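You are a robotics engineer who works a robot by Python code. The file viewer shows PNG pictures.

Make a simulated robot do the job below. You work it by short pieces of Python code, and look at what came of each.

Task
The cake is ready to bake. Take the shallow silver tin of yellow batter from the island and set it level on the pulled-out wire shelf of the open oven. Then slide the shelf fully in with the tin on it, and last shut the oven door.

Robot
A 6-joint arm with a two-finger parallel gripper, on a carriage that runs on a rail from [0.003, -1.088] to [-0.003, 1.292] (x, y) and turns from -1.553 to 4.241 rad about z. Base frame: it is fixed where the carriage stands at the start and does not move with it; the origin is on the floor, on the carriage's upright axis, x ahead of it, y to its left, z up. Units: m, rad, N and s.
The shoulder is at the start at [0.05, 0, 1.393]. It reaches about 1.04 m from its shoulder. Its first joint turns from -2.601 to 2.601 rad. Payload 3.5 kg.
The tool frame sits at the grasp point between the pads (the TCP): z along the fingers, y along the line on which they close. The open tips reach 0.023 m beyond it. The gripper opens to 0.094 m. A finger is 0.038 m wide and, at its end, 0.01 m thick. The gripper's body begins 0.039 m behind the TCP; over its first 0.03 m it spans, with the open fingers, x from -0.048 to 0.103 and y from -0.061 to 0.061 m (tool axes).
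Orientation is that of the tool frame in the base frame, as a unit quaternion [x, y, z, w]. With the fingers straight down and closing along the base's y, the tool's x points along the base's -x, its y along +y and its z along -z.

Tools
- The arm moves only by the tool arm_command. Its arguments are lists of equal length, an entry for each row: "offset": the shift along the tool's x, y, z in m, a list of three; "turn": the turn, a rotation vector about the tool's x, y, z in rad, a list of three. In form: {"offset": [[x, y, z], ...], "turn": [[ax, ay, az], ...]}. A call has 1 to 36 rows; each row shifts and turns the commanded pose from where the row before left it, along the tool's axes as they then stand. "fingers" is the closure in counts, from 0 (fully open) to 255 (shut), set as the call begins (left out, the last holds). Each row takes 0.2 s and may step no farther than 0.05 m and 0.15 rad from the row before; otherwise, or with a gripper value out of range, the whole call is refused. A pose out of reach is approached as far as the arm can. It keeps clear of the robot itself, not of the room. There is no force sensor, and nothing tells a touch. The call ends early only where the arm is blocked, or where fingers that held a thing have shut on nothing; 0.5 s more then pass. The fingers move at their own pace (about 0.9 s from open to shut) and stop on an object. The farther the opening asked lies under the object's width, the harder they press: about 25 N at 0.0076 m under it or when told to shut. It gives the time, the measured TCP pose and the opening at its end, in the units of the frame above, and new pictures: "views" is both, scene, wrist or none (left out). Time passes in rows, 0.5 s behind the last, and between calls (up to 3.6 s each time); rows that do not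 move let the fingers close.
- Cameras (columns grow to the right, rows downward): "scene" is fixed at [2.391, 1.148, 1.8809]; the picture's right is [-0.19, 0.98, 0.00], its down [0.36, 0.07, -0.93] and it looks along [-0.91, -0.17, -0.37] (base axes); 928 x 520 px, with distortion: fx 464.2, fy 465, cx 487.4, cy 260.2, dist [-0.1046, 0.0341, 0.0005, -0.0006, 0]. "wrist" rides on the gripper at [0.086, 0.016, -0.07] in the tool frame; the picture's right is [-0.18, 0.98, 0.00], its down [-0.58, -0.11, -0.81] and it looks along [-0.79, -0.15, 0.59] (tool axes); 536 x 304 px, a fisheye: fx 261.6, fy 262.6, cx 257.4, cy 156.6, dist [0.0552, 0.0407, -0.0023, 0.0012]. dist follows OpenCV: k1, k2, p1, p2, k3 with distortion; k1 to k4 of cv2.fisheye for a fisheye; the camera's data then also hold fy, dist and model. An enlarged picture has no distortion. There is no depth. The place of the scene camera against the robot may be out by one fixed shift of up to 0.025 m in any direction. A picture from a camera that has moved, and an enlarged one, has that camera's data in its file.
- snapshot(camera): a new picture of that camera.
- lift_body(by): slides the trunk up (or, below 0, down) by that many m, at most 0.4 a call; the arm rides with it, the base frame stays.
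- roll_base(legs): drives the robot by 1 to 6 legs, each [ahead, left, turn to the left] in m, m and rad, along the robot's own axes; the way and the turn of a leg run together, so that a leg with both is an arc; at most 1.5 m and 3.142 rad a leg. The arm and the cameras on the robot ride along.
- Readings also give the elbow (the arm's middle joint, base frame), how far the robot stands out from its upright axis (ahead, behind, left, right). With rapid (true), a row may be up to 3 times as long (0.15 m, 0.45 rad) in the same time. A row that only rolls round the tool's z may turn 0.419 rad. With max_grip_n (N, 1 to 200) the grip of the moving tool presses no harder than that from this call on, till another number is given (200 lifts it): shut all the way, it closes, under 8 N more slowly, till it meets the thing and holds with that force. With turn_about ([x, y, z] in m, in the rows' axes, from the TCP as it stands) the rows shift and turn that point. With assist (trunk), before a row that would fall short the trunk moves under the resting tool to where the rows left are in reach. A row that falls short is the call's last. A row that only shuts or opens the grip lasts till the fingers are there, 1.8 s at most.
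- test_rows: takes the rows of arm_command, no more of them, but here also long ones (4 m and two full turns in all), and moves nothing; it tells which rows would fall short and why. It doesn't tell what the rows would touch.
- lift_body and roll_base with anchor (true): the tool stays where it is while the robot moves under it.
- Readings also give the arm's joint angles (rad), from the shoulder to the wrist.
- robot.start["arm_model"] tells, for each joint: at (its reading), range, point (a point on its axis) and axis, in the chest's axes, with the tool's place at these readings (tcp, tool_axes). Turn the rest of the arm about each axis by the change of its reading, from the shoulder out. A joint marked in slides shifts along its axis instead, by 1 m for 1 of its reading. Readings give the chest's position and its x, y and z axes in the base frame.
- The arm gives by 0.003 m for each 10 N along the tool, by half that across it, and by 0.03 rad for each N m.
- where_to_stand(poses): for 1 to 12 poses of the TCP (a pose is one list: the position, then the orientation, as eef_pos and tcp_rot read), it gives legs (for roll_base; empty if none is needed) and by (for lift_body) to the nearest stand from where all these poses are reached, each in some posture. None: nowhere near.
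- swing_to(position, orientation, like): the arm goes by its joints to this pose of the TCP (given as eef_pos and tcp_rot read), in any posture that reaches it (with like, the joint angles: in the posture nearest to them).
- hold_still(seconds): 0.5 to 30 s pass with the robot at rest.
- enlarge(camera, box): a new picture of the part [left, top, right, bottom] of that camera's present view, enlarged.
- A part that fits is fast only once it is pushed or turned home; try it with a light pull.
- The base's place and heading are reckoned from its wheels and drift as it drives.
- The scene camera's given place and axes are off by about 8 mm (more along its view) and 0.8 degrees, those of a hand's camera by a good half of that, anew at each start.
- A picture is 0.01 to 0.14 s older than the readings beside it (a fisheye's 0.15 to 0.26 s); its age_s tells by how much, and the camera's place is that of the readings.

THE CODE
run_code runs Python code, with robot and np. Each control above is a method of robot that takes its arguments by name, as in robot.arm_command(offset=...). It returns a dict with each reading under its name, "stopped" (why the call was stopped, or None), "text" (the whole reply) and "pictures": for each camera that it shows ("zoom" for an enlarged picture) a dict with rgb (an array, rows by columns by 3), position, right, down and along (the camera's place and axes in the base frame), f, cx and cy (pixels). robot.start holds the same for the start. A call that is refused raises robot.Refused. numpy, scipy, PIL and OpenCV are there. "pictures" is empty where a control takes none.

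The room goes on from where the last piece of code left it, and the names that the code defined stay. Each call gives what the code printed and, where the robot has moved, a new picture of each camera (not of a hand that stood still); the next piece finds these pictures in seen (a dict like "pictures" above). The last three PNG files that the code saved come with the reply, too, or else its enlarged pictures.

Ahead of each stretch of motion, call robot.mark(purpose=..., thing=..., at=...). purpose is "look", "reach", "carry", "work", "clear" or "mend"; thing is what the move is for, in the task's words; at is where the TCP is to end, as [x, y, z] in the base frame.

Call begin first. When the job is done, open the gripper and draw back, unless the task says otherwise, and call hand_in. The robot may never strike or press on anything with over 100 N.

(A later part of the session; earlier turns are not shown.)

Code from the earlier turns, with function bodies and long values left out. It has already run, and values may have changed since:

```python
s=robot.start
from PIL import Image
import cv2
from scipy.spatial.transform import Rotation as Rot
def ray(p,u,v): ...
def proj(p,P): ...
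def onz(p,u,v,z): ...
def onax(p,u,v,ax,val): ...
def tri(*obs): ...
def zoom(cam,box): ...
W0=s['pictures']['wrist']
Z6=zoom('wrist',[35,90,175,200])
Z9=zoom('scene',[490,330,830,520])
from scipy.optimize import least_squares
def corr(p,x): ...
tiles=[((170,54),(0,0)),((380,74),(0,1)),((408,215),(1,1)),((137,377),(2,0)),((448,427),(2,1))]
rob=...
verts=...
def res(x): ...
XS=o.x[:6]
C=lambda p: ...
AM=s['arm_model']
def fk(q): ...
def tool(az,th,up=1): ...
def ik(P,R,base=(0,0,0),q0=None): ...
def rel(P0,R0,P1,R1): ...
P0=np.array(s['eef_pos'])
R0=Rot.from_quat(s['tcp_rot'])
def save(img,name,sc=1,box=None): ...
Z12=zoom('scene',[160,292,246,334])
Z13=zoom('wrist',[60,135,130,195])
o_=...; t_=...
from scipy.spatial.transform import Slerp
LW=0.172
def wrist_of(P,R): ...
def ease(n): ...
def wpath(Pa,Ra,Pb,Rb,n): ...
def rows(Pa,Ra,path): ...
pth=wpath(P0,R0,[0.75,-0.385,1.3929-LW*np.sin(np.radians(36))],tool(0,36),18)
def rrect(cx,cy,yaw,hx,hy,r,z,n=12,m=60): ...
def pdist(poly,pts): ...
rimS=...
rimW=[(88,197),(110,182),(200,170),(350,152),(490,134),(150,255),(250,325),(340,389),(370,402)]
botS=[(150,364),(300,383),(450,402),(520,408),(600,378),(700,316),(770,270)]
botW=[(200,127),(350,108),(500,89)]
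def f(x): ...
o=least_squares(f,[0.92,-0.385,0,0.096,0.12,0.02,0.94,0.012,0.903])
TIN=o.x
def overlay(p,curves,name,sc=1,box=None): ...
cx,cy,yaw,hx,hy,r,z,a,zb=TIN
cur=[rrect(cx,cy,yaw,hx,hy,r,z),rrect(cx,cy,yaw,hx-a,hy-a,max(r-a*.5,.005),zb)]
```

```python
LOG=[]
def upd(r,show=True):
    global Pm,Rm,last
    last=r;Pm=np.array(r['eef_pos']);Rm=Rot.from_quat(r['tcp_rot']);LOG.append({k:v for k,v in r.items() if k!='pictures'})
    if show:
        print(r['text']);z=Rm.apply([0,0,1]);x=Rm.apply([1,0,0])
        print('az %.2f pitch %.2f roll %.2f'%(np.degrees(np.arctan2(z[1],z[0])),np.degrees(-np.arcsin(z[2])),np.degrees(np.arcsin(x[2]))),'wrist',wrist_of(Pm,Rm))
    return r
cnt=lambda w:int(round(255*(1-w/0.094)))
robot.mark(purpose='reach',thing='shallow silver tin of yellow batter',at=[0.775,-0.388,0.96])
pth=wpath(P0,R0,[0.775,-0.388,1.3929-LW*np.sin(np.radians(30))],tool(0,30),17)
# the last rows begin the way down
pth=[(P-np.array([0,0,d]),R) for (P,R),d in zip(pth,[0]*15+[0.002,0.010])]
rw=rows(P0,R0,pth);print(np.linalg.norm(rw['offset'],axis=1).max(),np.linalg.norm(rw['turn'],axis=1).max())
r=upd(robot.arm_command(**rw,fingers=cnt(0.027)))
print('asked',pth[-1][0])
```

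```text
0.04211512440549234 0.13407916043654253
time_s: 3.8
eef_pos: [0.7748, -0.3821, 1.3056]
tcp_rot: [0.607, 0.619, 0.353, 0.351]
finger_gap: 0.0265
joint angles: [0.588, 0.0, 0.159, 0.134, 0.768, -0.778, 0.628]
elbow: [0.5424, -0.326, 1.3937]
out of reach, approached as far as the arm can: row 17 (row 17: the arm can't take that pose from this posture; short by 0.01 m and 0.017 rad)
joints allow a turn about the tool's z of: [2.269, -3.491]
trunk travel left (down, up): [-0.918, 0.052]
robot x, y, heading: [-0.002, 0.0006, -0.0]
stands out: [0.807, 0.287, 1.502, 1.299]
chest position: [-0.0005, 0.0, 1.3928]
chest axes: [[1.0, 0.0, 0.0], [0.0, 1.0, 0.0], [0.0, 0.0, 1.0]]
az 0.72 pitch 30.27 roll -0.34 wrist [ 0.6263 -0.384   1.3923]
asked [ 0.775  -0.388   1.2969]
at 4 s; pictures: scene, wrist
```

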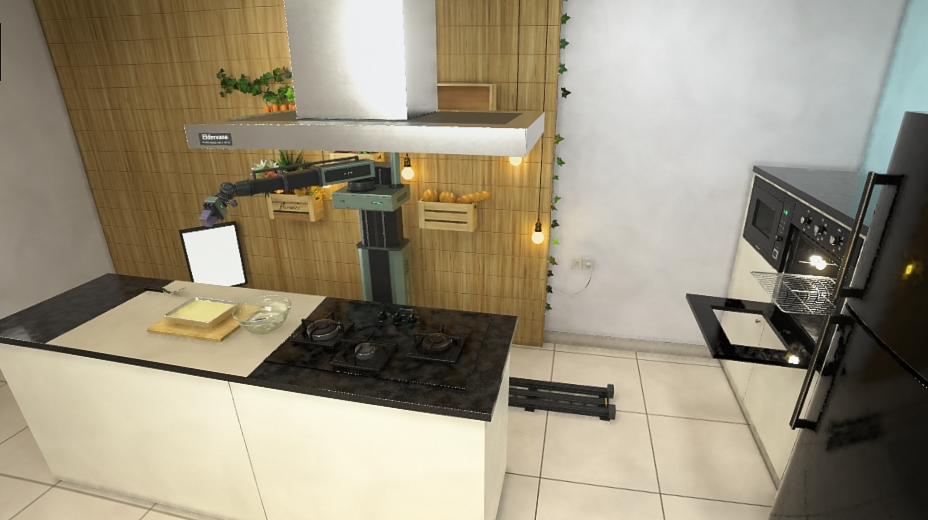

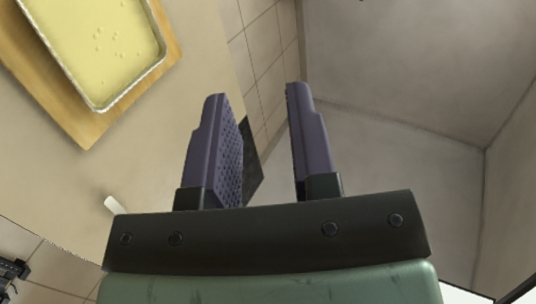

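```python
W1=robot.snapshot(camera='wrist')['pictures']['wrist'];T1=(Pm.copy(),Rm)
Z14=zoom('wrist',[0,0,190,160])
Z15=zoom('scene',[180,175,270,235])
Z16=zoom('wrist',[165,65,345,225])
```

```text
at 4 s; pictures: 041_zoom.png, 042_zoom.png, 043_zoom.png
```

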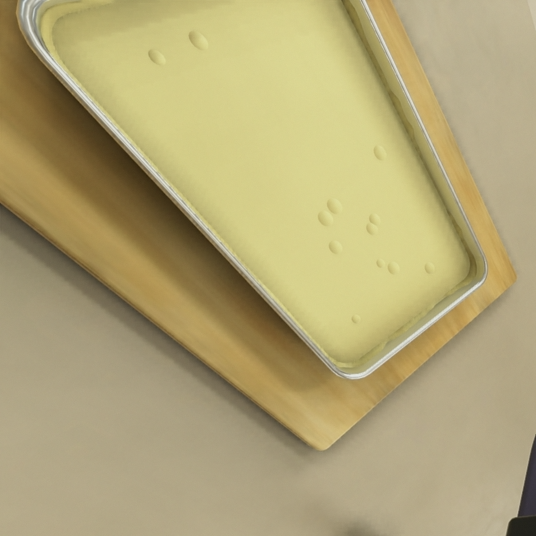

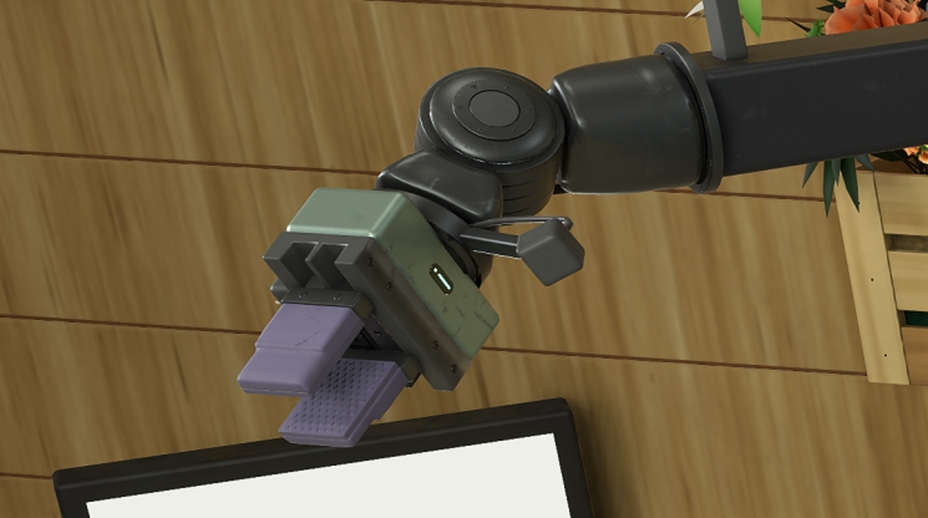

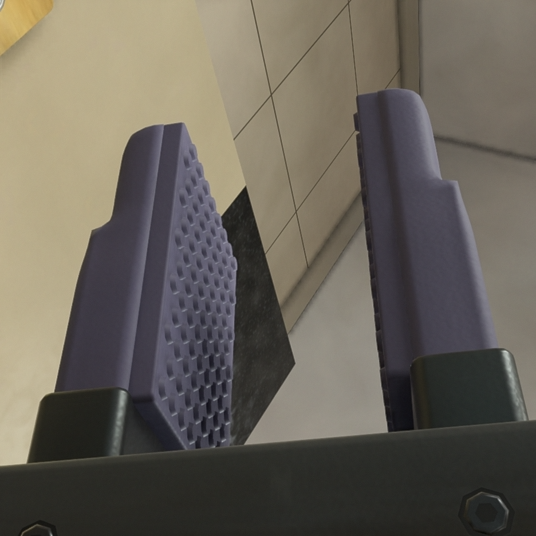

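```python
def wc(p,T,x):
    R=T[1];return corr(p,np.r_[R.apply(x[:3]),R.apply(x[3:6])])
T0=(P0,R0)
def tp(T,v): return T[0]+T[1].apply(v)
# observations: (picture, tool pose or None, uv)
bub={0:[(Z13,T0,(242,218)),(Z12,None,(384,175)),(Z14,T1,(355,319))],
1:[(Z13,T0,(389,237)),(Z12,None,(444,210)),(Z14,T1,(336,247))],
2:[(Z13,T0,(375,325)),(Z12,None,(220,267)),(Z14,T1,(430,269))],
3:[(Z13,T0,(365,285)),(Z12,None,(314,237)),(Z14,T1,(393,269))],
4:[(Z13,T0,(370,273)),(Z12,None,(346,231)),(Z14,T1,(380,264))],
5:[(Z12,None,(380,305)),(Z14,T1,(380,152))],
6:[(Z12,None,(721,218)),(Z14,T1,(157,57))],
7:[(Z12,None,(682,246)),(Z14,T1,(199,41))],
8:[(Z12,None,(457,237)),(Z14,T1,(335,206))]}
known=[(p,None,uv,P,4.) for p,uv,P in rob]
g=0.0265/2
known+=[(Z15,None,(280,431),tp(T1,[-.019,-g,.023]),3.),(Z15,None,(347,437),tp(T1,[.019,-g,.023]),3.),(Z15,None,(243,391),tp(T1,[-.019,g,.023]),3.),(Z15,None,(311,398),tp(T1,[.019,g,.023]),3.),
(Z16,T1,(184,122),tp(T1,[.019,-g-.0005,.023]),4.),(Z16,T1,(357,95),tp(T1,[.019,g+.0005,.023]),4.),(Z16,T1,(235,252),tp(T1,[-.019,-g-.0005,.023]),8.),(Z6,T0,(491,158),tp(T0,[.019,-.0475,.023]),5.)]
rims=[(Z12,None,rimS),(Z13,T0,rimW),(Z14,T1,[(25,10),(38,45),(100,115),(200,224),(300,333),(350,376),(420,328),(484,270),(430,146),(370,15)])]
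bots=[(Z12,None,botS),(Z13,T0,botW)]
def BA(x0=None,show=True):
    nb=len(bub)
    def cam(p,T,x): return corr(p,x[:6]) if T is None else wc(p,T,x[6:12])
    def f(x):
        r=[];t=x[12:16];c,sn=np.cos(t[3]),np.sin(t[3])
        for (u,v),(i,j) in tiles: r+=list((proj(corr(Z9,x),[t[0]+t[2]*(c*i-sn*j),t[1]+t[2]*(sn*i+c*j),0])[0]-[u,v]))
        for p,a,b in verts[:5]:
            q=corr(p,x);n=np.cross(ray(q,*a)[1],ray(q,*b)[1]);r.append(n[2]/np.linalg.norm(n)/0.005)
        for p,T,uv,P,sg in known: r+=list((proj(cam(p,T,x),P)[0]-uv)/sg)
        cx,cy,yaw,hx,hy,rr,z,a,zb=x[16:25]
        A=rrect(cx,cy,yaw,hx,hy,rr,z,m=12);B=rrect(cx,cy,yaw,hx-a,hy-a,max(rr-a*.5,.005),zb,m=12)
        for lst,cv in((rims,A),(bots,B)):
            for p,T,pts in lst:
                q=cam(p,T,x);ok=(cv-q['position'])@q['along']>0.02
                r+=list(pdist(proj(q,cv[ok]),pts)/2)
        for k,(key,obs) in enumerate(bub.items()):
            P=[x[26+2*k],x[27+2*k],x[25]]
            for p,T,uv in obs: r+=list((proj(cam(p,T,x),P)[0]-uv)/2)
        r+=list(x[:3]/0.008)+list(x[3:6]/0.012)+list(x[6:9]/0.005)+list(x[9:12]/0.003)
        return np.array(r)
    if x0 is None:
        x0=np.r_[XS,np.zeros(6),-0.56,1.114,0.598,0,TIN,0.925]
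        for k,obs in bub.items():
            p,T,uv=[o_ for o_ in obs if o_[1] is None][0];x0=np.r_[x0,onz(C(p),*uv,0.925)[:2]]
    o=least_squares(f,x0,x_scale=0.01,loss='soft_l1',max_nfev=40)
    if show: print('scene',o.x[:6],'wrist',o.x[6:12],'tiles',o.x[12:16],'\ntin',o.x[16:25],'batter',o.x[25],'\n',np.round(o.fun,1))
    return o.x
XB=BA();XS=XB[:6];XW=XB[6:12];TIN=XB[16:25]
r=upd(robot.lift_body(by=-0.335))
W2=robot.snapshot(camera='wrist')['pictures']['wrist'];T2=(Pm.copy(),Rm)
Z17=zoom('wrist',[100,0,360,220])
Z18=zoom('scene',[160,255,280,335])
```

```text
scene [ 0.009  -0.007  -0.0024 -0.0006  0.0012  0.0034] wrist [-0.0013  0.0098 -0.0048  0.0062 -0.0029 -0.0032] tiles [-0.5359  1.1155  0.594  -0.004 ] 
tin [ 0.9099 -0.3975 -0.0121  0.0939  0.1234  0.0228  0.9354  0.0119  0.8981] batter 0.9217696566875592 
 [ 0.  -2.3 -0.   0.8 -0.5  1.  -0.1 -0.   0.5 -0.4  0.9  0.4  1.1  2.1
 -0.6  0.6 -0.1  0.7 -0.5 -0.2 -0.2  0.1 -0.4 -0.2 -0.1 -0.4 -0.5  2.2
  1.5  1.8  0.7  0.2 -0.4 -1.3  0.3  0.1  1.8  1.2 -2.9  0.4  0.2 -0.4
  0.4  0.6  0.5  0.2 -0.1 -0.4 -0.3 -0.2  0.1 -1.1 -0.2  0.4  0.8  0.2
 -0.5  0.2  0.4  1.2  1.3  0.4  0.  -0.2 -0.1 -0.8 -0.6 -0.2  0.1 -0.7
 -2.2 -0.9 -0.6  0.2  0.5  0.7  0.9 -0.4 -2.4 -0.3  0.1 -0.4 -0.1  0.3
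  0.2 -0.5 -0.2 -0.3  0.2 -0.  -0.1 -0.1 -0.1  0.4 -0.3 -0.  -0.2  0.
 -0.1  0.2 -0.3 -0.3 -0.3  0.2  0.1  0.1  0.1 -0.5 -0.2  0.4  0.1 -0.3
  0.1 -0.3  0.3  0.5  0.2  0.4 -0.2 -0.2 -0.1 -0.1 -0.6 -0.2 -0.6 -0.2
 -0.2 -0.2 -0.3 -0.2  1.1 -0.9 -0.3 -0.   0.1  0.3 -0.3  2.  -1.   2.1
 -1.  -1.1]
time_s: 7.9
eef_pos: [0.7752, -0.3816, 0.9702]
tcp_rot: [0.607, 0.62, 0.351, 0.351]
finger_gap: 0.0265
joint angles: [0.586, 0.0, 0.159, 0.133, 0.766, -0.777, 0.628]
elbow: [0.5423, -0.33, 1.0572]
trunk travel left (down, up): [-0.583, 0.387]
robot x, y, heading: [-0.002, 0.0006, -0.0]
stands out: [0.807, 0.287, 1.502, 1.299]
chest position: [-0.001, -0.0007, 1.0572]
chest axes: [[1.0, 0.0, -0.0001], [0.0, 1.0, 0.0], [0.0001, 0.0, 1.0]]
az 0.61 pitch 30.45 roll -0.52 wrist [ 0.6269 -0.3832  1.0574]
at 8 s; pictures: scene, wrist, 046_zoom.png, 047_zoom.png
```

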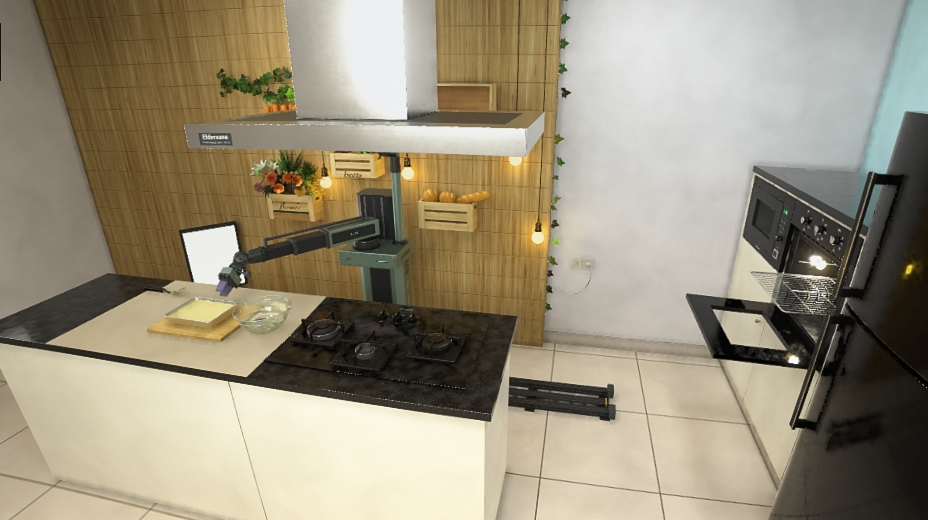

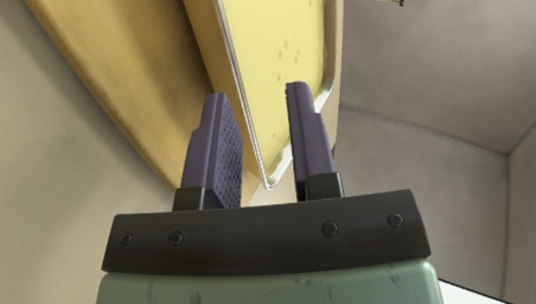

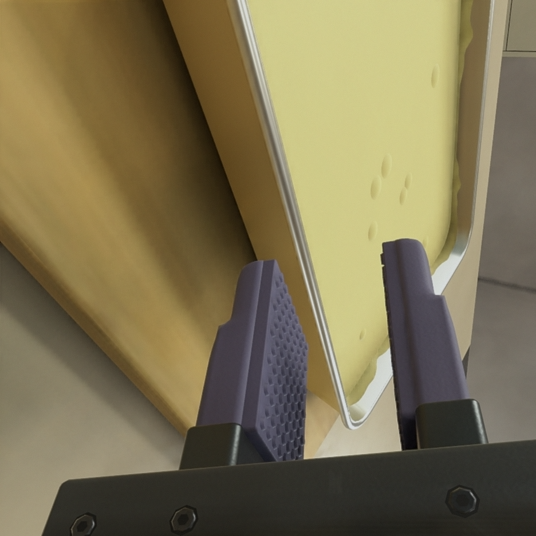

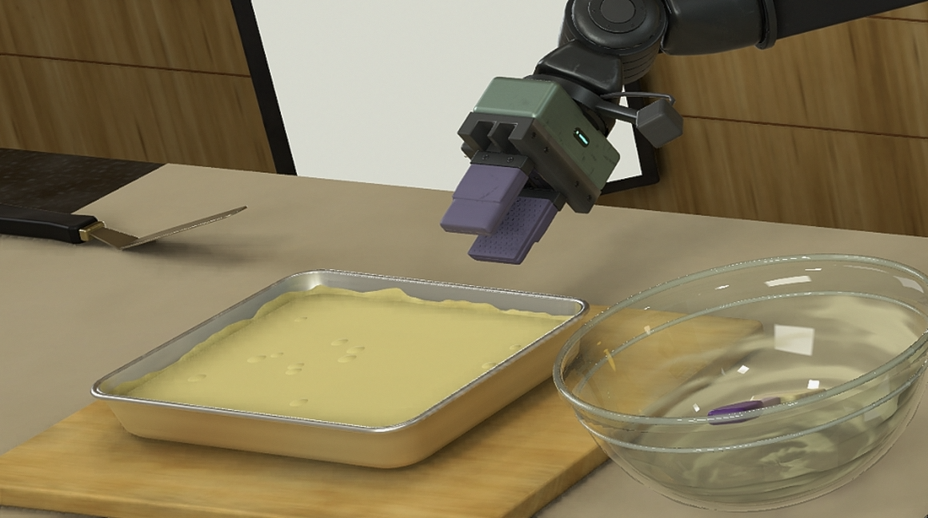

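```python
for k,uv in {0:(361,337),1:(372,231),3:(403,197),5:(434,77),8:(386,166)}.items(): bub[k].append((Z17,T2,uv))
for k in bub:
    P=[XB[26+2*k],XB[27+2*k],XB[25]];print(k,proj(wc(Z17,T2,XW),P))
def tincurves(T=None):
    cx,cy,yaw,hx,hy,r,z,a,zb=TIN if T is None else T
    return [rrect(cx,cy,yaw,hx,hy,r,z),rrect(cx,cy,yaw,hx-a,hy-a,max(r-a*.5,.005),zb)]
def fingers(T,gap):
    out=[]
    for sg in(1,-1):
        y=sg*gap/2;c=[[.019,y,-.03],[.019,y,.023],[-.019,y,.023],[-.019,y,-.03]]
        for a,b in zip(c[:-1],c[1:]): out+=list(np.linspace(a,b,15))
        out+=list(np.linspace([.019,y,.023],[.019,y+sg*.01,.023],6))
    return tp(T,np.array(out))
overlay(wc(Z17,T2,XW),tincurves()+[fingers(T2,.0265)],'a.png',2)
overlay(C(Z18),tincurves()+[fingers(T2,.0265)],'b.png',2,[250,100,700,480])
```

```text
0 [[372.1396 333.5473]]
1 [[384.827  230.2614]]
2 [[433.6759 243.854 ]]
3 [[413.2689 250.2621]]
4 [[407.1013 246.2943]]
5 [[448.2655  76.3449]]
6 [[ 320.9309 -119.146 ]]
7 [[ 365.7747 -145.7039]]
8 [[399.5312 165.0329]]
at 8 s; pictures: a.png, b.png
```

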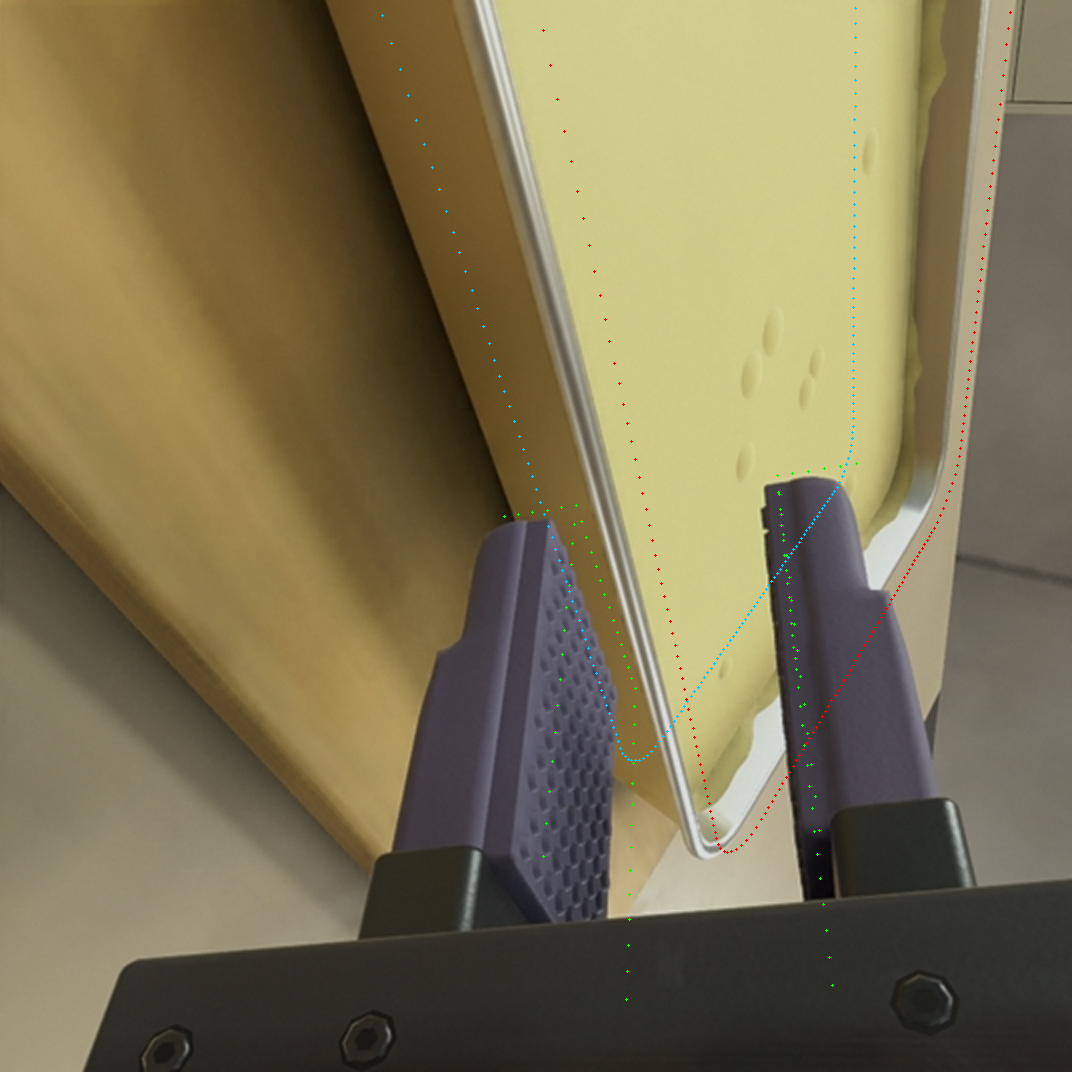

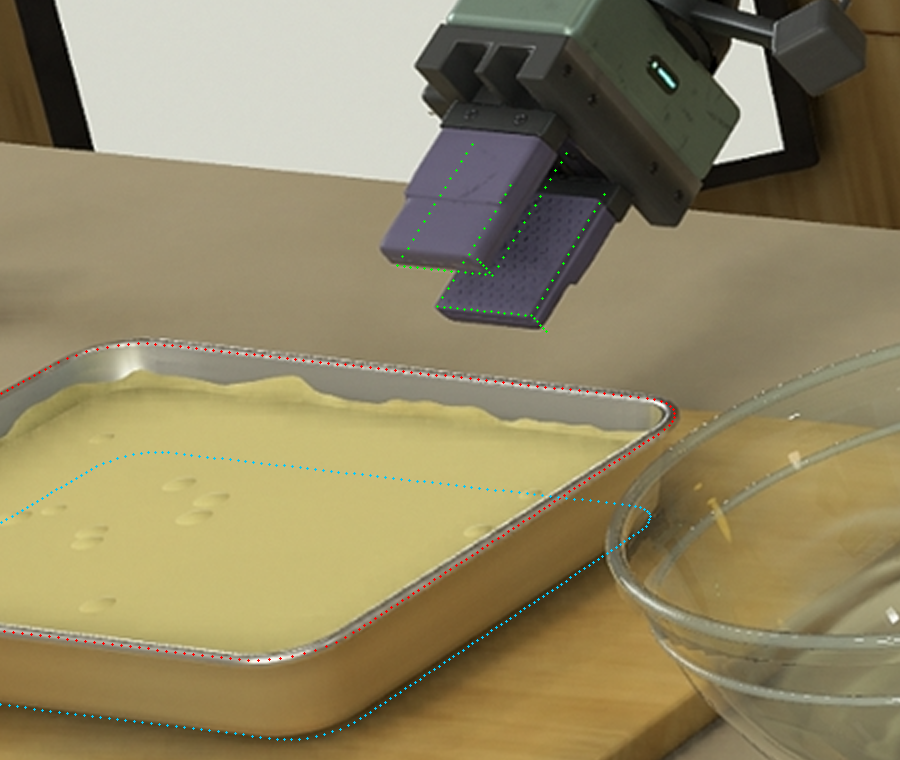

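```python
def camT(p,T):
    M=np.stack([p['right'],p['down'],p['along']],1);return T[1].inv().apply(p['position']-T[0]),(T[1].inv()*Rot.from_matrix(M)).as_rotvec()
for nm,p,T in [('W0',W0,T0),('Z6',Z6,T0),('Z13',Z13,T0),('W1',W1,T1),('Z14',Z14,T1),('Z16',Z16,T1),('W2',W2,T2),('Z17',Z17,T2),('seen',seen['wrist'],T2)]:
    print(nm,camT(p,T),p['f'],p['cx'],p['cy'])
rr=robot.snapshot(camera='wrist');print(rr['text']);print(camT(rr['pictures']['wrist'],T2))
for p,T,uvs in [(Z16,T1,[(184,122),(357,95)]),(Z17,T2,[(276,260),(382,243)])]:
    for uv in uvs: print(T[1].inv().apply(ray(p,*uv)[1]))
overlay(wc(Z16,T1,XW),[fingers(T1,.0265)],'a.png',2)
```

```text
W0 (array([ 0.0853,  0.0163, -0.0708]), array([-0.6773, -0.8156,  1.6116])) 261.6 257.4 156.6
Z6 (array([ 0.0853,  0.0163, -0.0708]), array([-0.6773, -0.8156,  1.6116])) 723.4 770.1 308.6
Z13 (array([ 0.0853,  0.0163, -0.0708]), array([-0.6773, -0.8156,  1.6116])) 1442.3 1286.6 212.9
W1 (array([ 0.0868,  0.018 , -0.0696]), array([-0.677 , -0.8182,  1.6084])) 261.6 257.4 156.6
Z14 (array([ 0.0868,  0.018 , -0.0696]), array([-0.677 , -0.8182,  1.6084])) 448.7 653.6 462.2
Z16 (array([ 0.0868,  0.018 , -0.0696]), array([-0.677 , -0.8182,  1.6084])) 728.4 275.5 303.8
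W2 (array([ 0.0859,  0.015 , -0.0703]), array([-0.6775, -0.8163,  1.6109])) 261.6 257.4 156.6
Z17 (array([ 0.0859,  0.015 , -0.0703]), array([-0.6775, -0.8163,  1.6109])) 449.9 332.1 371.3
seen (array([ 0.0859,  0.015 , -0.0703]), array([-0.6775, -0.8163,  1.6109])) 261.6 257.4 156.6
taken
(array([ 0.0859,  0.015 , -0.0703]), array([-0.6775, -0.8163,  1.6109]))
[-0.6023 -0.2367  0.7624]
[-0.6186 -0.008   0.7857]
[-0.603  -0.2352  0.7622]
[-0.6188 -0.008   0.7855]
at 8 s; pictures: a.png
```

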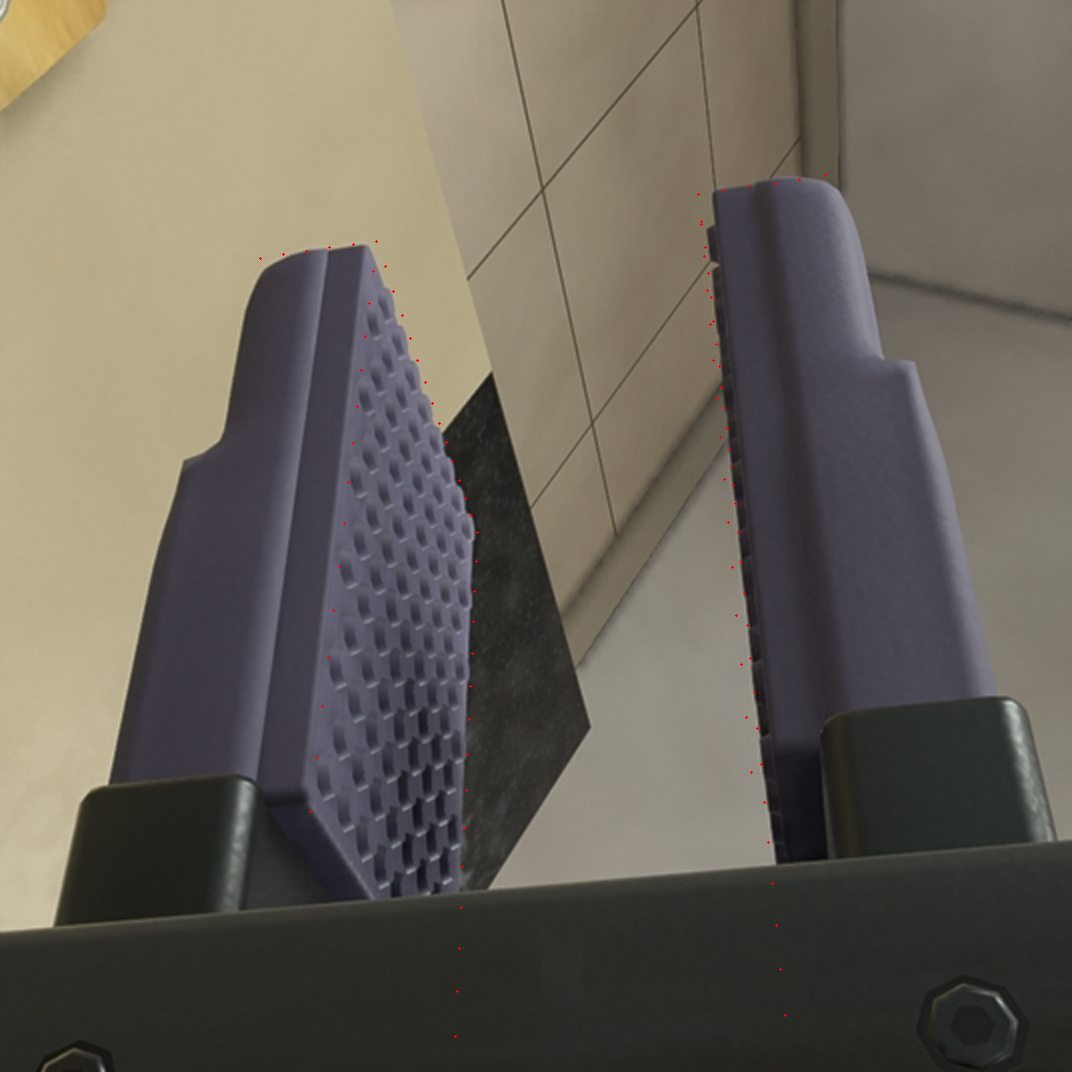

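```python
MP=np.array([0.086,0.0164,-0.0702]);MR=Rot.from_rotvec([-0.6773,-0.8167,1.6103])
def wc(p,T,x=None):
    if x is None: x=XW
    q=dict(p);M=(T[1]*Rot.from_rotvec(x[:3])*MR).as_matrix()
    q['right'],q['down'],q['along']=M.T;q['position']=T[0]+T[1].apply(MP+x[3:6]);return q
bub[3]=[o_ for o_ in bub[3] if o_[0] is not Z17]
bub[9]=[(Z17,T2,(403,196)),(Z14,T1,(373,229)),(Z12,None,(376,247))]
bub[10]=[(Z17,T2,(375.5,187.5)),(Z14,T1,(325,218)),(Z12,None,(470,222)),(Z13,T0,(438,240))]
rims.append((Z17,T2,[(239,4),(269.5,133),(299,248),(327,355),(347,421),(356,426),(492,10),(483,125),(472,235),(447,283)]))
bots.append((Z17,T2,[(164,2),(199,100),(234,200),(252,250)]))
known=[k for k in known if k[1] is None]
known+=[(Z18,None,(469,252),tp(T2,[-.019,-g,.023]),2.),(Z18,None,(517,256.5),tp(T2,[.019,-g,.023]),2.)]
selfp=[(Z16,(184,122),[.019,-g-.001,.023],2.),(Z16,(357,95),[.019,g+.001,.023],2.),(Z16,(236,257),[-.019,-g-.0005,.023],8.),(Z6,(491,158),[.019,-.048,.023],4.)]
TS=[T0,T1,T2];TI=(np.zeros(3),Rot.identity())
def BA(show=True):
    nb=len(bub);i0=26+2*nb
    def cam(p,T,x):
        if T is None: return corr(p,x[:6])
        k=[i for i,t in enumerate(TS) if t is T][0];e=x[i0+6*k:i0+6*k+6]
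        return wc(p,(T[0]+e[3:],Rot.from_rotvec(e[:3])*T[1]),x[6:12])
    def f(x):
        r=[];t=x[12:16];c,sn=np.cos(t[3]),np.sin(t[3])
        for (u,v),(i,j) in tiles: r+=list((proj(corr(Z9,x),[t[0]+t[2]*(c*i-sn*j),t[1]+t[2]*(sn*i+c*j),0])[0]-[u,v]))
        for p,a,b in verts[:5]:
            q=corr(p,x);n=np.cross(ray(q,*a)[1],ray(q,*b)[1]);r.append(n[2]/np.linalg.norm(n)/0.005)
        for p,T,uv,P,sg in known: r+=list((proj(cam(p,T,x),P)[0]-uv)/sg)
        for p,uv,P,sg in selfp: r+=list((proj(wc(p,TI,x[6:12]),P)[0]-uv)/sg)
        cx,cy,yaw,hx,hy,rr,z,a,zb=x[16:25]
        A=rrect(cx,cy,yaw,hx,hy,rr,z,m=12);B=rrect(cx,cy,yaw,hx-a,hy-a,max(rr-a*.5,.005),zb,m=12)
        for lst,cv in((rims,A),(bots,B)):
            for p,T,pts in lst:
                q=cam(p,T,x);ok=(cv-q['position'])@q['along']>0.02
                r+=list(pdist(proj(q,cv[ok]),pts)/2)
        for k,(key,obs) in enumerate(bub.items()):
            P=[x[26+2*k],x[27+2*k],x[25]]
            for p,T,uv in obs: r+=list((proj(cam(p,T,x),P)[0]-uv)/1.2)
        r+=list(x[:3]/0.008)+list(x[3:6]/0.012)+list(x[6:9]/0.005)+list(x[9:12]/0.004)
        r+=list(x[i0:]/np.tile([.002]*3+[.0007]*3,len(TS)))
        return np.array(r)
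    x0=np.r_[XS,XW,-0.54,1.114,0.598,0,TIN,0.922]
    for k,obs in bub.items():
        p,T,uv=[o_ for o_ in obs if o_[1] is None][0];x0=np.r_[x0,onz(C(p),*uv,0.922)[:2]]
    x0=np.r_[x0,np.zeros(6*len(TS))]
    o=least_squares(f,x0,x_scale=0.01,loss='soft_l1',max_nfev=25)
    if show: print('scene',o.x[:6],'wrist',o.x[6:12],'tiles',o.x[12:16],'\ntin',o.x[16:25],'batter',o.x[25],'\npose',o.x[i0:].reshape(-1,6),'\n',np.round(o.fun,1))
    return o.x
XB=BA();XS=XB[:6];XW=XB[6:12];TIN=XB[16:25]
overlay(wc(Z17,T2,XW),tincurves()+[fingers(T2,.0265)],'a.png',2)
q=wc(Z17,T2);print([onz(q,u,4,TIN[6]) for u in(229,249)],[np.degrees(np.arccos(ray(q,229,6)[1]@ray(q,248.5,1)[1]))],np.linalg.norm(onz(q,239,4,TIN[6])-q['position']))
print('board edge',onz(q,0,235,TIN[8]),onz(q,185,430,TIN[8]))
```

```text
scene [ 0.0094 -0.0043 -0.0012  0.0012  0.0049 -0.0008] wrist [-0.002   0.0075 -0.0018  0.0071 -0.0015 -0.0025] tiles [-0.5425  1.1159  0.5951 -0.0028] 
tin [ 0.9091 -0.3971 -0.0137  0.0946  0.1237  0.0237  0.9337  0.0114  0.897 ] batter 0.9199842475971786 
pose [[ 0.0024  0.     -0.0002  0.0001  0.0001 -0.0001]
 [-0.0002  0.0026  0.0013 -0.0012  0.0001  0.    ]
 [-0.     -0.0004 -0.0003  0.0009 -0.0008  0.0017]] 
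 [-0.1 -1.8 -0.   1.5 -0.4  1.3 -0.2 -0.2  0.8 -0.5  0.6  0.2  0.9  2.
 -0.7  0.2 -0.1  0.4 -0.5 -0.6 -0.2 -0.3 -0.3 -0.3 -0.7 -0.6 -1.1  2.
  0.8  1.6  0.1 -1.1 -0.3 -1.5 -0.1 -0.3 -0.4 -0.2  0.1  0.2  1.1 -0.3
 -0.6  0.1  0.  -0.4  0.1  0.2  0.4  0.4 -0.1 -0.6 -0.3 -0.1  0.  -1.5
 -0.3  0.6  0.8  0.2 -0.4  0.2  0.2  0.8  1.1  0.4  0.2 -0.1  0.3 -0.9
 -0.8 -0.4  0.  -0.6 -2.3 -1.  -0.9 -0.1 -0.6  0.8  1.   0.9 -0.4  0.1
 -0.2  0.8  1.3  0.   0.8  0.8  0.8 -0.5 -2.1 -0.2 -0.  -0.4 -0.3 -0.1
 -0.3 -0.1  0.5  0.6 -0.2 -0.7 -0.  -0.6  0.6  0.1  0.1 -1.7  0.  -0.2
  0.1  0.8 -0.2 -0.   0.1  0.3 -0.1 -0.1 -0.2 -0.2 -0.4 -0.5 -0.4  0.3
  0.2 -0.   0.4 -0.9 -0.2  0.6  0.2 -0.5  0.4 -0.4  0.6  0.5  0.2  0.8
  1.3  0.   0.1  0.2  0.   0.1 -0.8  0.1 -1.  -0.  -0.2 -0.3 -0.3 -0.3
  0.1  0.  -0.1  0.5 -0.8 -0.3 -0.1  1.  -0.5  0.7  0.2  0.5  0.5  0.3
  0.6  0.8  1.2 -0.5 -0.2  0.1  0.4 -0.1 -0.4  1.5 -0.4  1.8 -0.4 -0.6
  1.2  0.  -0.1  0.1  0.2 -0.2 -0.1  1.3  0.7 -1.8  0.1  0.1 -0.  -0.2
 -0.2  1.2 -1.2  2.4]
[array([ 0.8101, -0.3143,  0.9337]), array([ 0.8165, -0.3162,  0.9337])] [np.float64(1.959528827129281)] 0.13007483191852484
board edge [ 0.7513 -0.3403  0.897 ] [ 0.7545 -0.439   0.897 ]
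at 8 s; pictures: a.png
```

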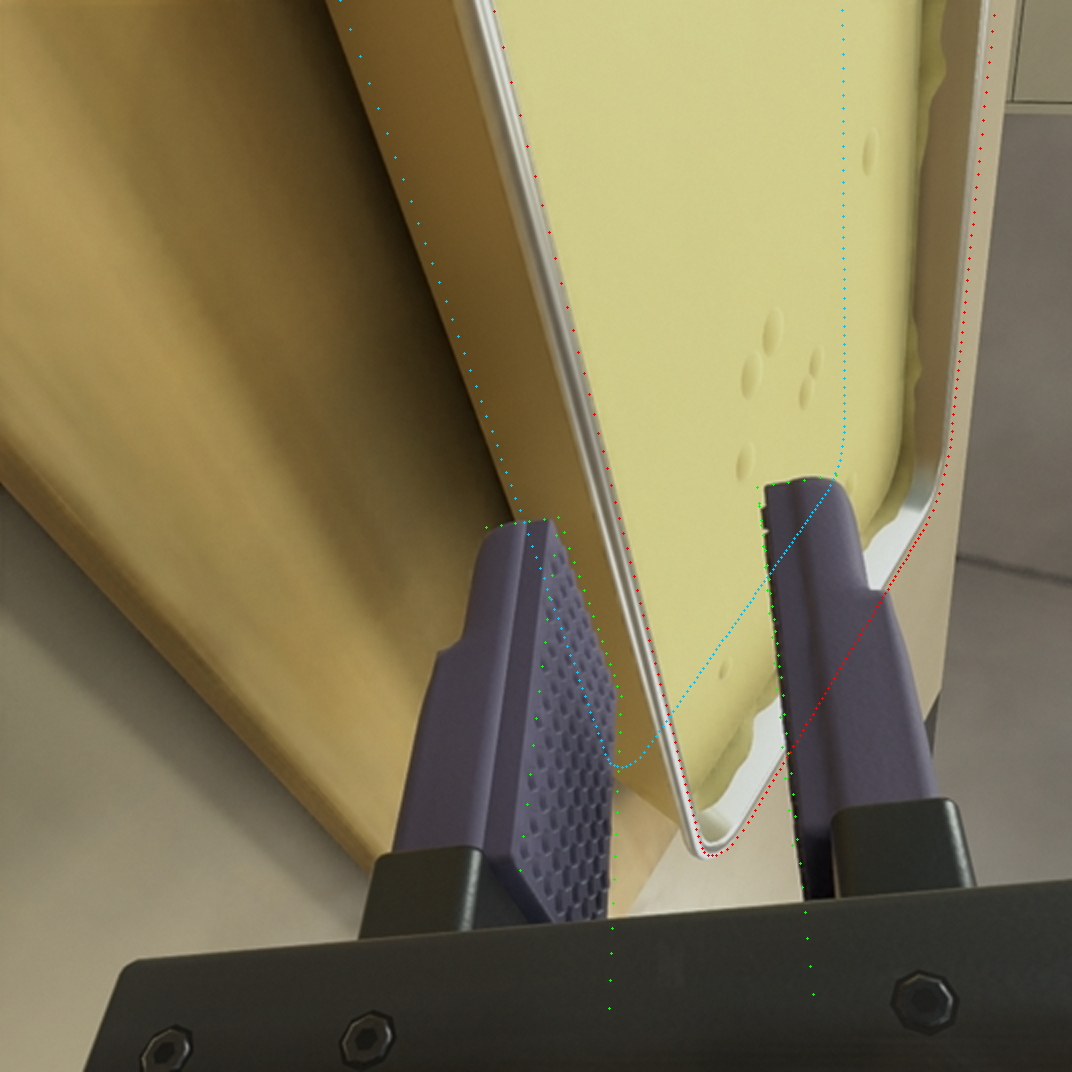

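```python
robot.mark(purpose='reach',thing='shallow silver tin of yellow batter',at=[0.8087,-0.396,0.9295])
r=upd(robot.lift_body(by=-0.027))
print(robot.test_rows(offset=[[0,0,0]],turn=[[0,0,0]])['text'])
def pose_for(pt,local,az,zw):
    # tool pose with wrist at height zw whose local point lies at pt
    from scipy.optimize import brentq
    th=brentq(lambda th:zw+tool(az,th).apply(np.array(local)+[0,0,LW])[2]-pt[2],-80,80)
    R=tool(az,th);return np.array(pt)-R.apply(local),R,th
zw=wrist_of(Pm,Rm)[2]
P,R,th=pose_for([0.8150,-0.396,0.9405],[0,0.0115,0.023],-0.8,zw);print(P,th)
pth=wpath(Pm,Rm,P,R,4)
r=upd(robot.arm_command(**rows(Pm,Rm,pth),fingers=cnt(0.0232)))
T3=(Pm.copy(),Rm)
Z19=zoom('wrist',[170,20,350,200])
overlay(wc(Z19,T3),tincurves()+[fingers(T3,last['finger_gap'])],'a.png',2)
Z20=zoom('scene',[160,270,260,335])
overlay(C(Z20),[fingers(T3,last['finger_gap'])],'b.png',1)
```

```text
time_s: 8.9
eef_pos: [0.7736, -0.3816, 0.9442]
tcp_rot: [0.607, 0.62, 0.351, 0.351]
finger_gap: 0.0265
joint angles: [0.586, 0.0, 0.159, 0.133, 0.766, -0.778, 0.628]
elbow: [0.5442, -0.3273, 1.0293]
trunk travel left (down, up): [-0.556, 0.414]
robot x, y, heading: [-0.002, 0.0006, -0.0]
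stands out: [0.806, 0.287, 1.502, 1.299]
chest position: [0.0004, -0.0, 1.0305]
chest axes: [[1.0, 0.0, 0.0], [0.0, 1.0, 0.0], [0.0, 0.0, 1.0]]
az 0.61 pitch 30.45 roll -0.52 wrist [ 0.6253 -0.3832  1.0314]
every row is in reach
[ 0.7894 -0.3956  0.9425] 31.099088705025114
time_s: 9.9
eef_pos: [0.7894, -0.3945, 0.9418]
tcp_rot: [0.618, 0.613, 0.346, 0.35]
finger_gap: 0.0236
joint angles: [0.586, 0.0, 0.168, 0.143, 0.737, -0.77, 0.668]
elbow: [0.5576, -0.3399, 1.0299]
joints allow a turn about the tool's z of: [2.269, -3.665]
trunk travel left (down, up): [-0.556, 0.414]
robot x, y, heading: [-0.002, 0.0006, -0.0]
stands out: [0.821, 0.287, 1.502, 1.299]
chest position: [0.0004, -0.0, 1.0305]
chest axes: [[1.0, 0.0, 0.0], [0.0, 1.0, 0.0], [0.0, 0.0, 1.0]]
az -0.56 pitch 31.03 roll -0.08 wrist [ 0.642  -0.3931  1.0305]
at 10 s; pictures: scene, wrist, a.png, b.png
```

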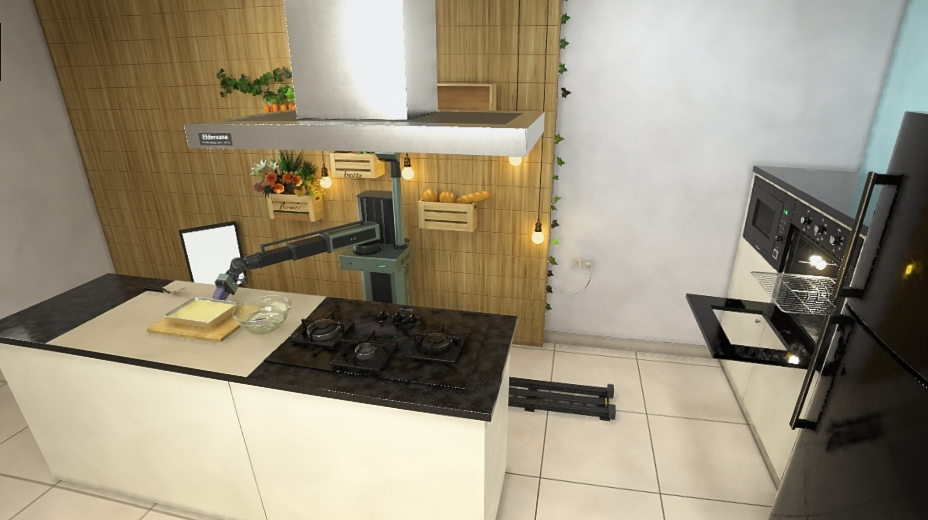

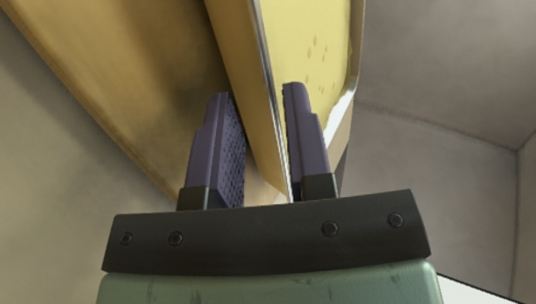

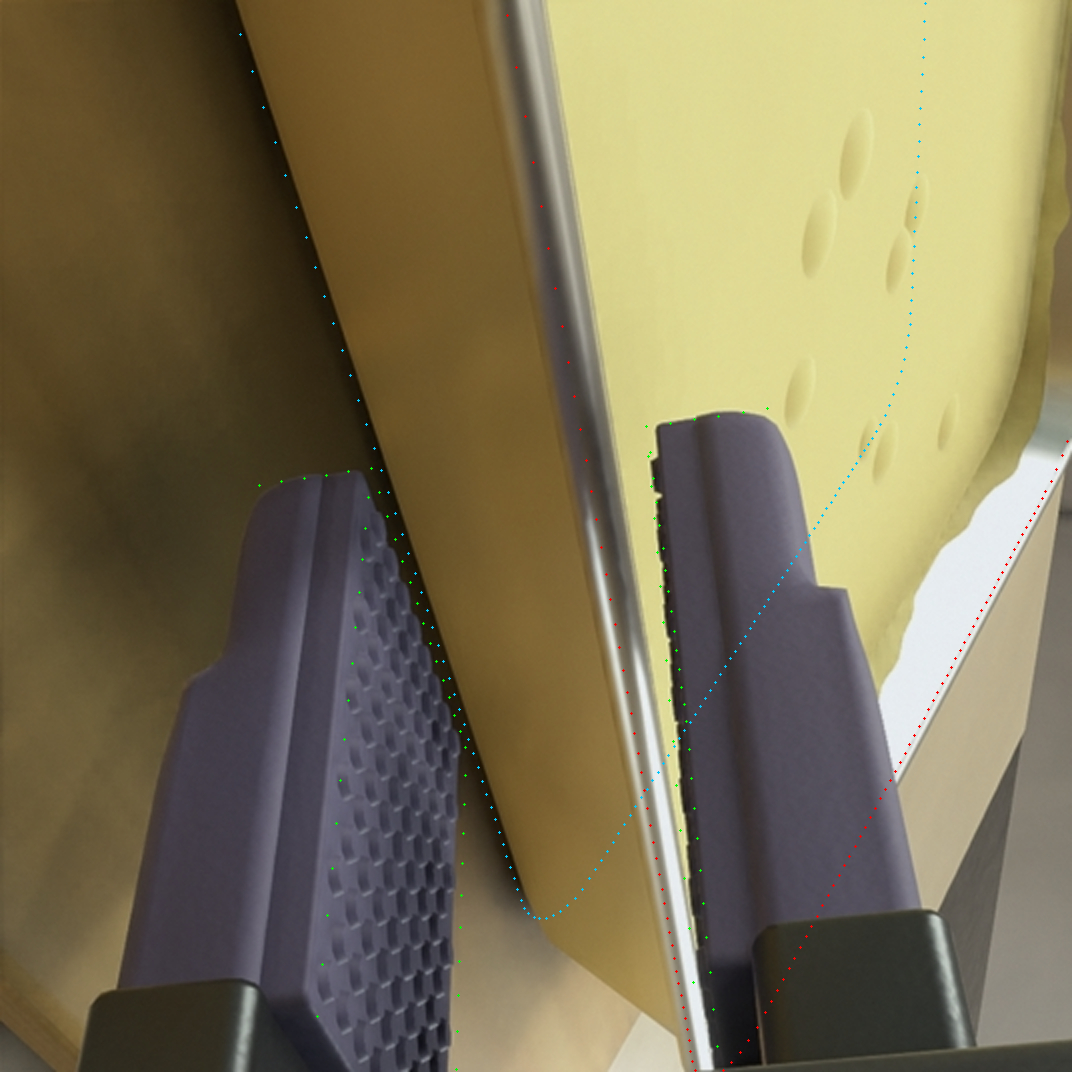

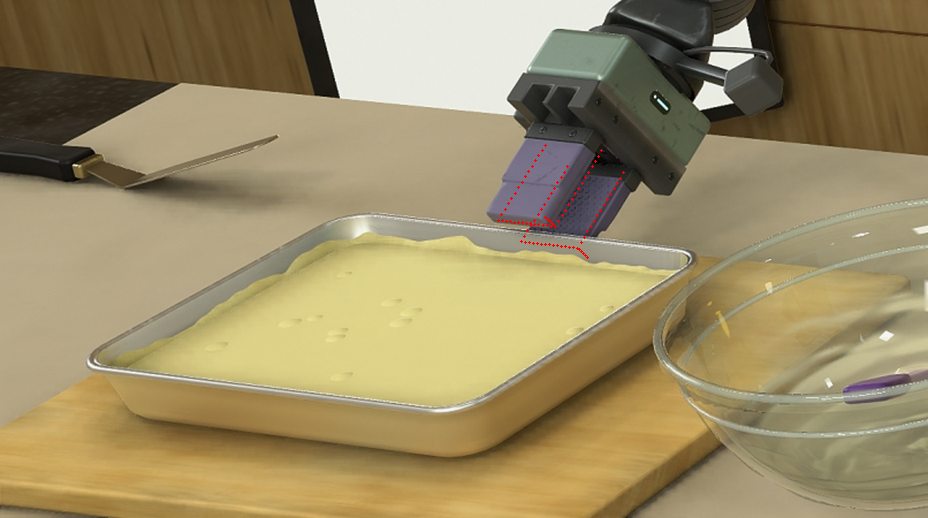

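```python
zw=wrist_of(Pm,Rm)[2]
P,R,th=pose_for([0.8090,-0.3958,0.9302],[0,0,0],-0.8,zw);print(P,th)
r=upd(robot.arm_command(**rows(Pm,Rm,wpath(Pm,Rm,P,R,5))))
T4=(Pm.copy(),Rm)
Z21=zoom('wrist',[170,20,350,200])
overlay(wc(Z21,T4),tincurves()+[fingers(T4,last['finger_gap'])],'a.png',2)
Z22=zoom('scene',[160,270,260,335])
overlay(C(Z22),tincurves()[:1],'b.png',1)
```

```text
[ 0.809  -0.3958  0.9302] 35.65941083251569
time_s: 11.2
eef_pos: [0.8089, -0.398, 0.93]
tcp_rot: [0.635, 0.624, 0.32, 0.323]
finger_gap: 0.0236
joint angles: [0.567, 0.0, 0.18, 0.155, 0.627, -0.813, 0.764]
elbow: [0.5862, -0.3423, 1.0302]
joints allow a turn about the tool's z of: [2.094, -3.665]
trunk travel left (down, up): [-0.556, 0.414]
robot x, y, heading: [-0.002, 0.0006, -0.0]
stands out: [0.841, 0.287, 1.502, 1.299]
chest position: [-0.0002, -0.0004, 1.0319]
chest axes: [[1.0, -0.0001, 0.0001], [0.0001, 1.0, 0.0], [-0.0001, 0.0, 1.0]]
az -0.77 pitch 35.89 roll 0.19 wrist [ 0.6696 -0.3961  1.0308]
at 11 s; pictures: scene, wrist, a.png, b.png
```

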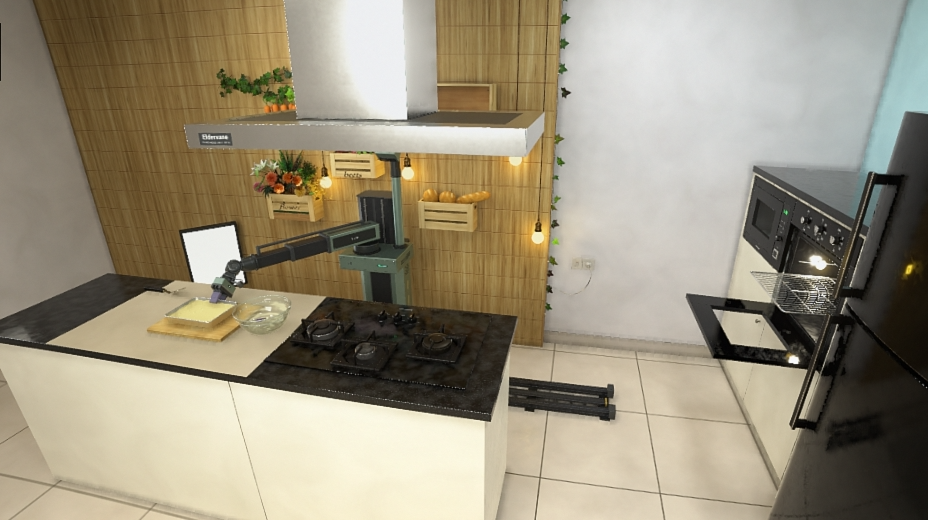

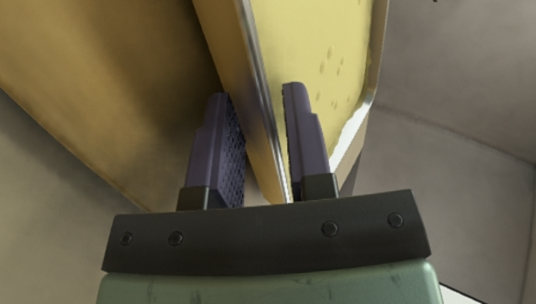

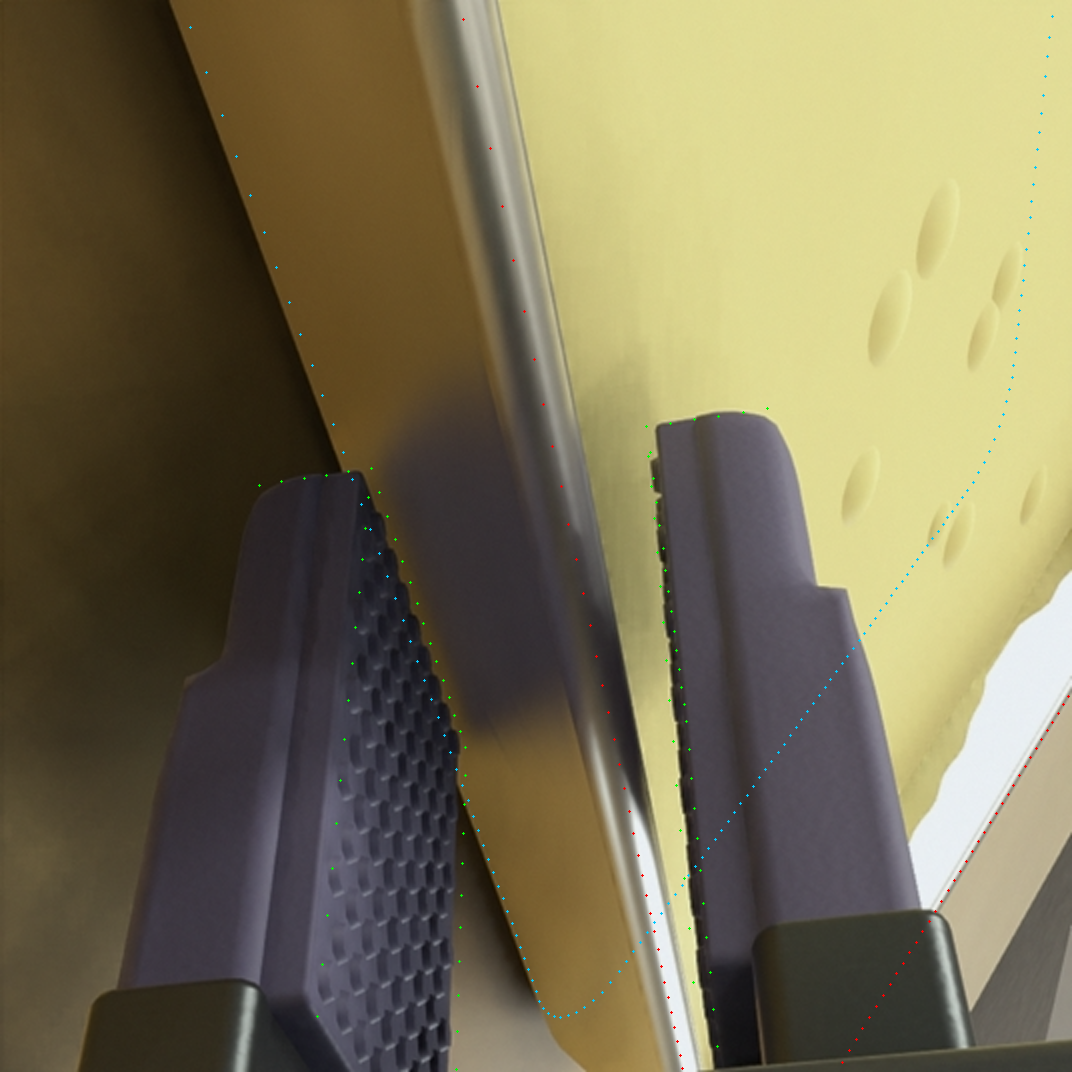

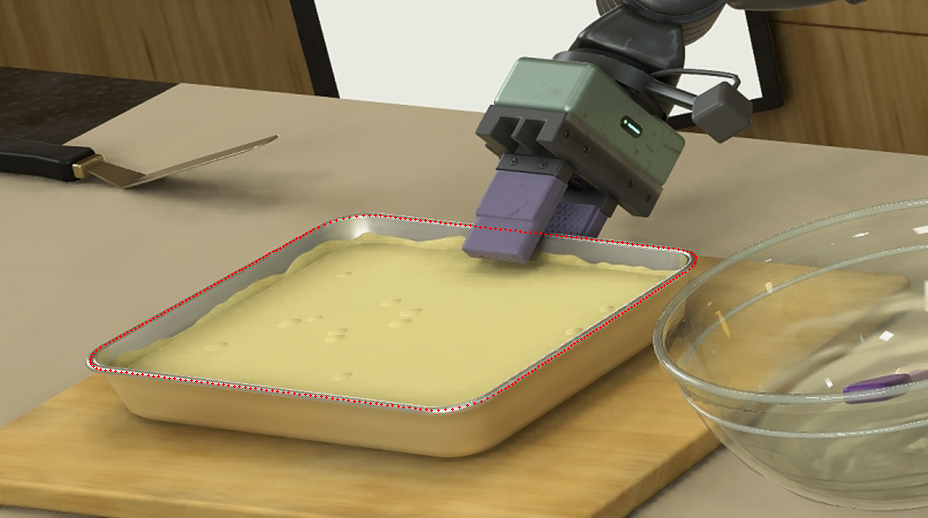

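```python
r=upd(robot.arm_command(offset=[[0,0,0]],turn=[[0,0,0]],fingers=221))
def look_tin(shift=np.zeros(3),box=[160,270,260,335]):
    global Zw,Zs,Tc
    Tc=(Pm.copy(),Rm)
    Zw=zoom('wrist',[170,20,350,200])
    overlay(wc(Zw,Tc),[c+shift for c in tincurves()]+[fingers(Tc,last['finger_gap'])],'a.png',2)
    Zs=zoom('scene',box)
    overlay(C(Zs),[tincurves()[0]+shift],'b.png',1)
look_tin()
```

```text
time_s: 12.1
eef_pos: [0.8092, -0.3975, 0.9301]
tcp_rot: [0.638, 0.624, 0.316, 0.321]
finger_gap: 0.0197
joint angles: [0.565, 0.0, 0.182, 0.155, 0.611, -0.815, 0.778]
elbow: [0.5879, -0.3408, 1.0324]
joints allow a turn about the tool's z of: [2.094, -3.665]
trunk travel left (down, up): [-0.556, 0.414]
robot x, y, heading: [-0.002, 0.0006, -0.0]
stands out: [0.84, 0.287, 1.502, 1.299]
chest position: [-0.0013, 0.0015, 1.0329]
chest axes: [[1.0, 0.0002, 0.0012], [-0.0002, 1.0, -0.0007], [-0.0012, 0.0007, 1.0]]
az -1.09 pitch 36.44 roll 0.15 wrist [ 0.6708 -0.3949  1.0323]
at 12 s; pictures: scene, wrist, a.png, b.png
```

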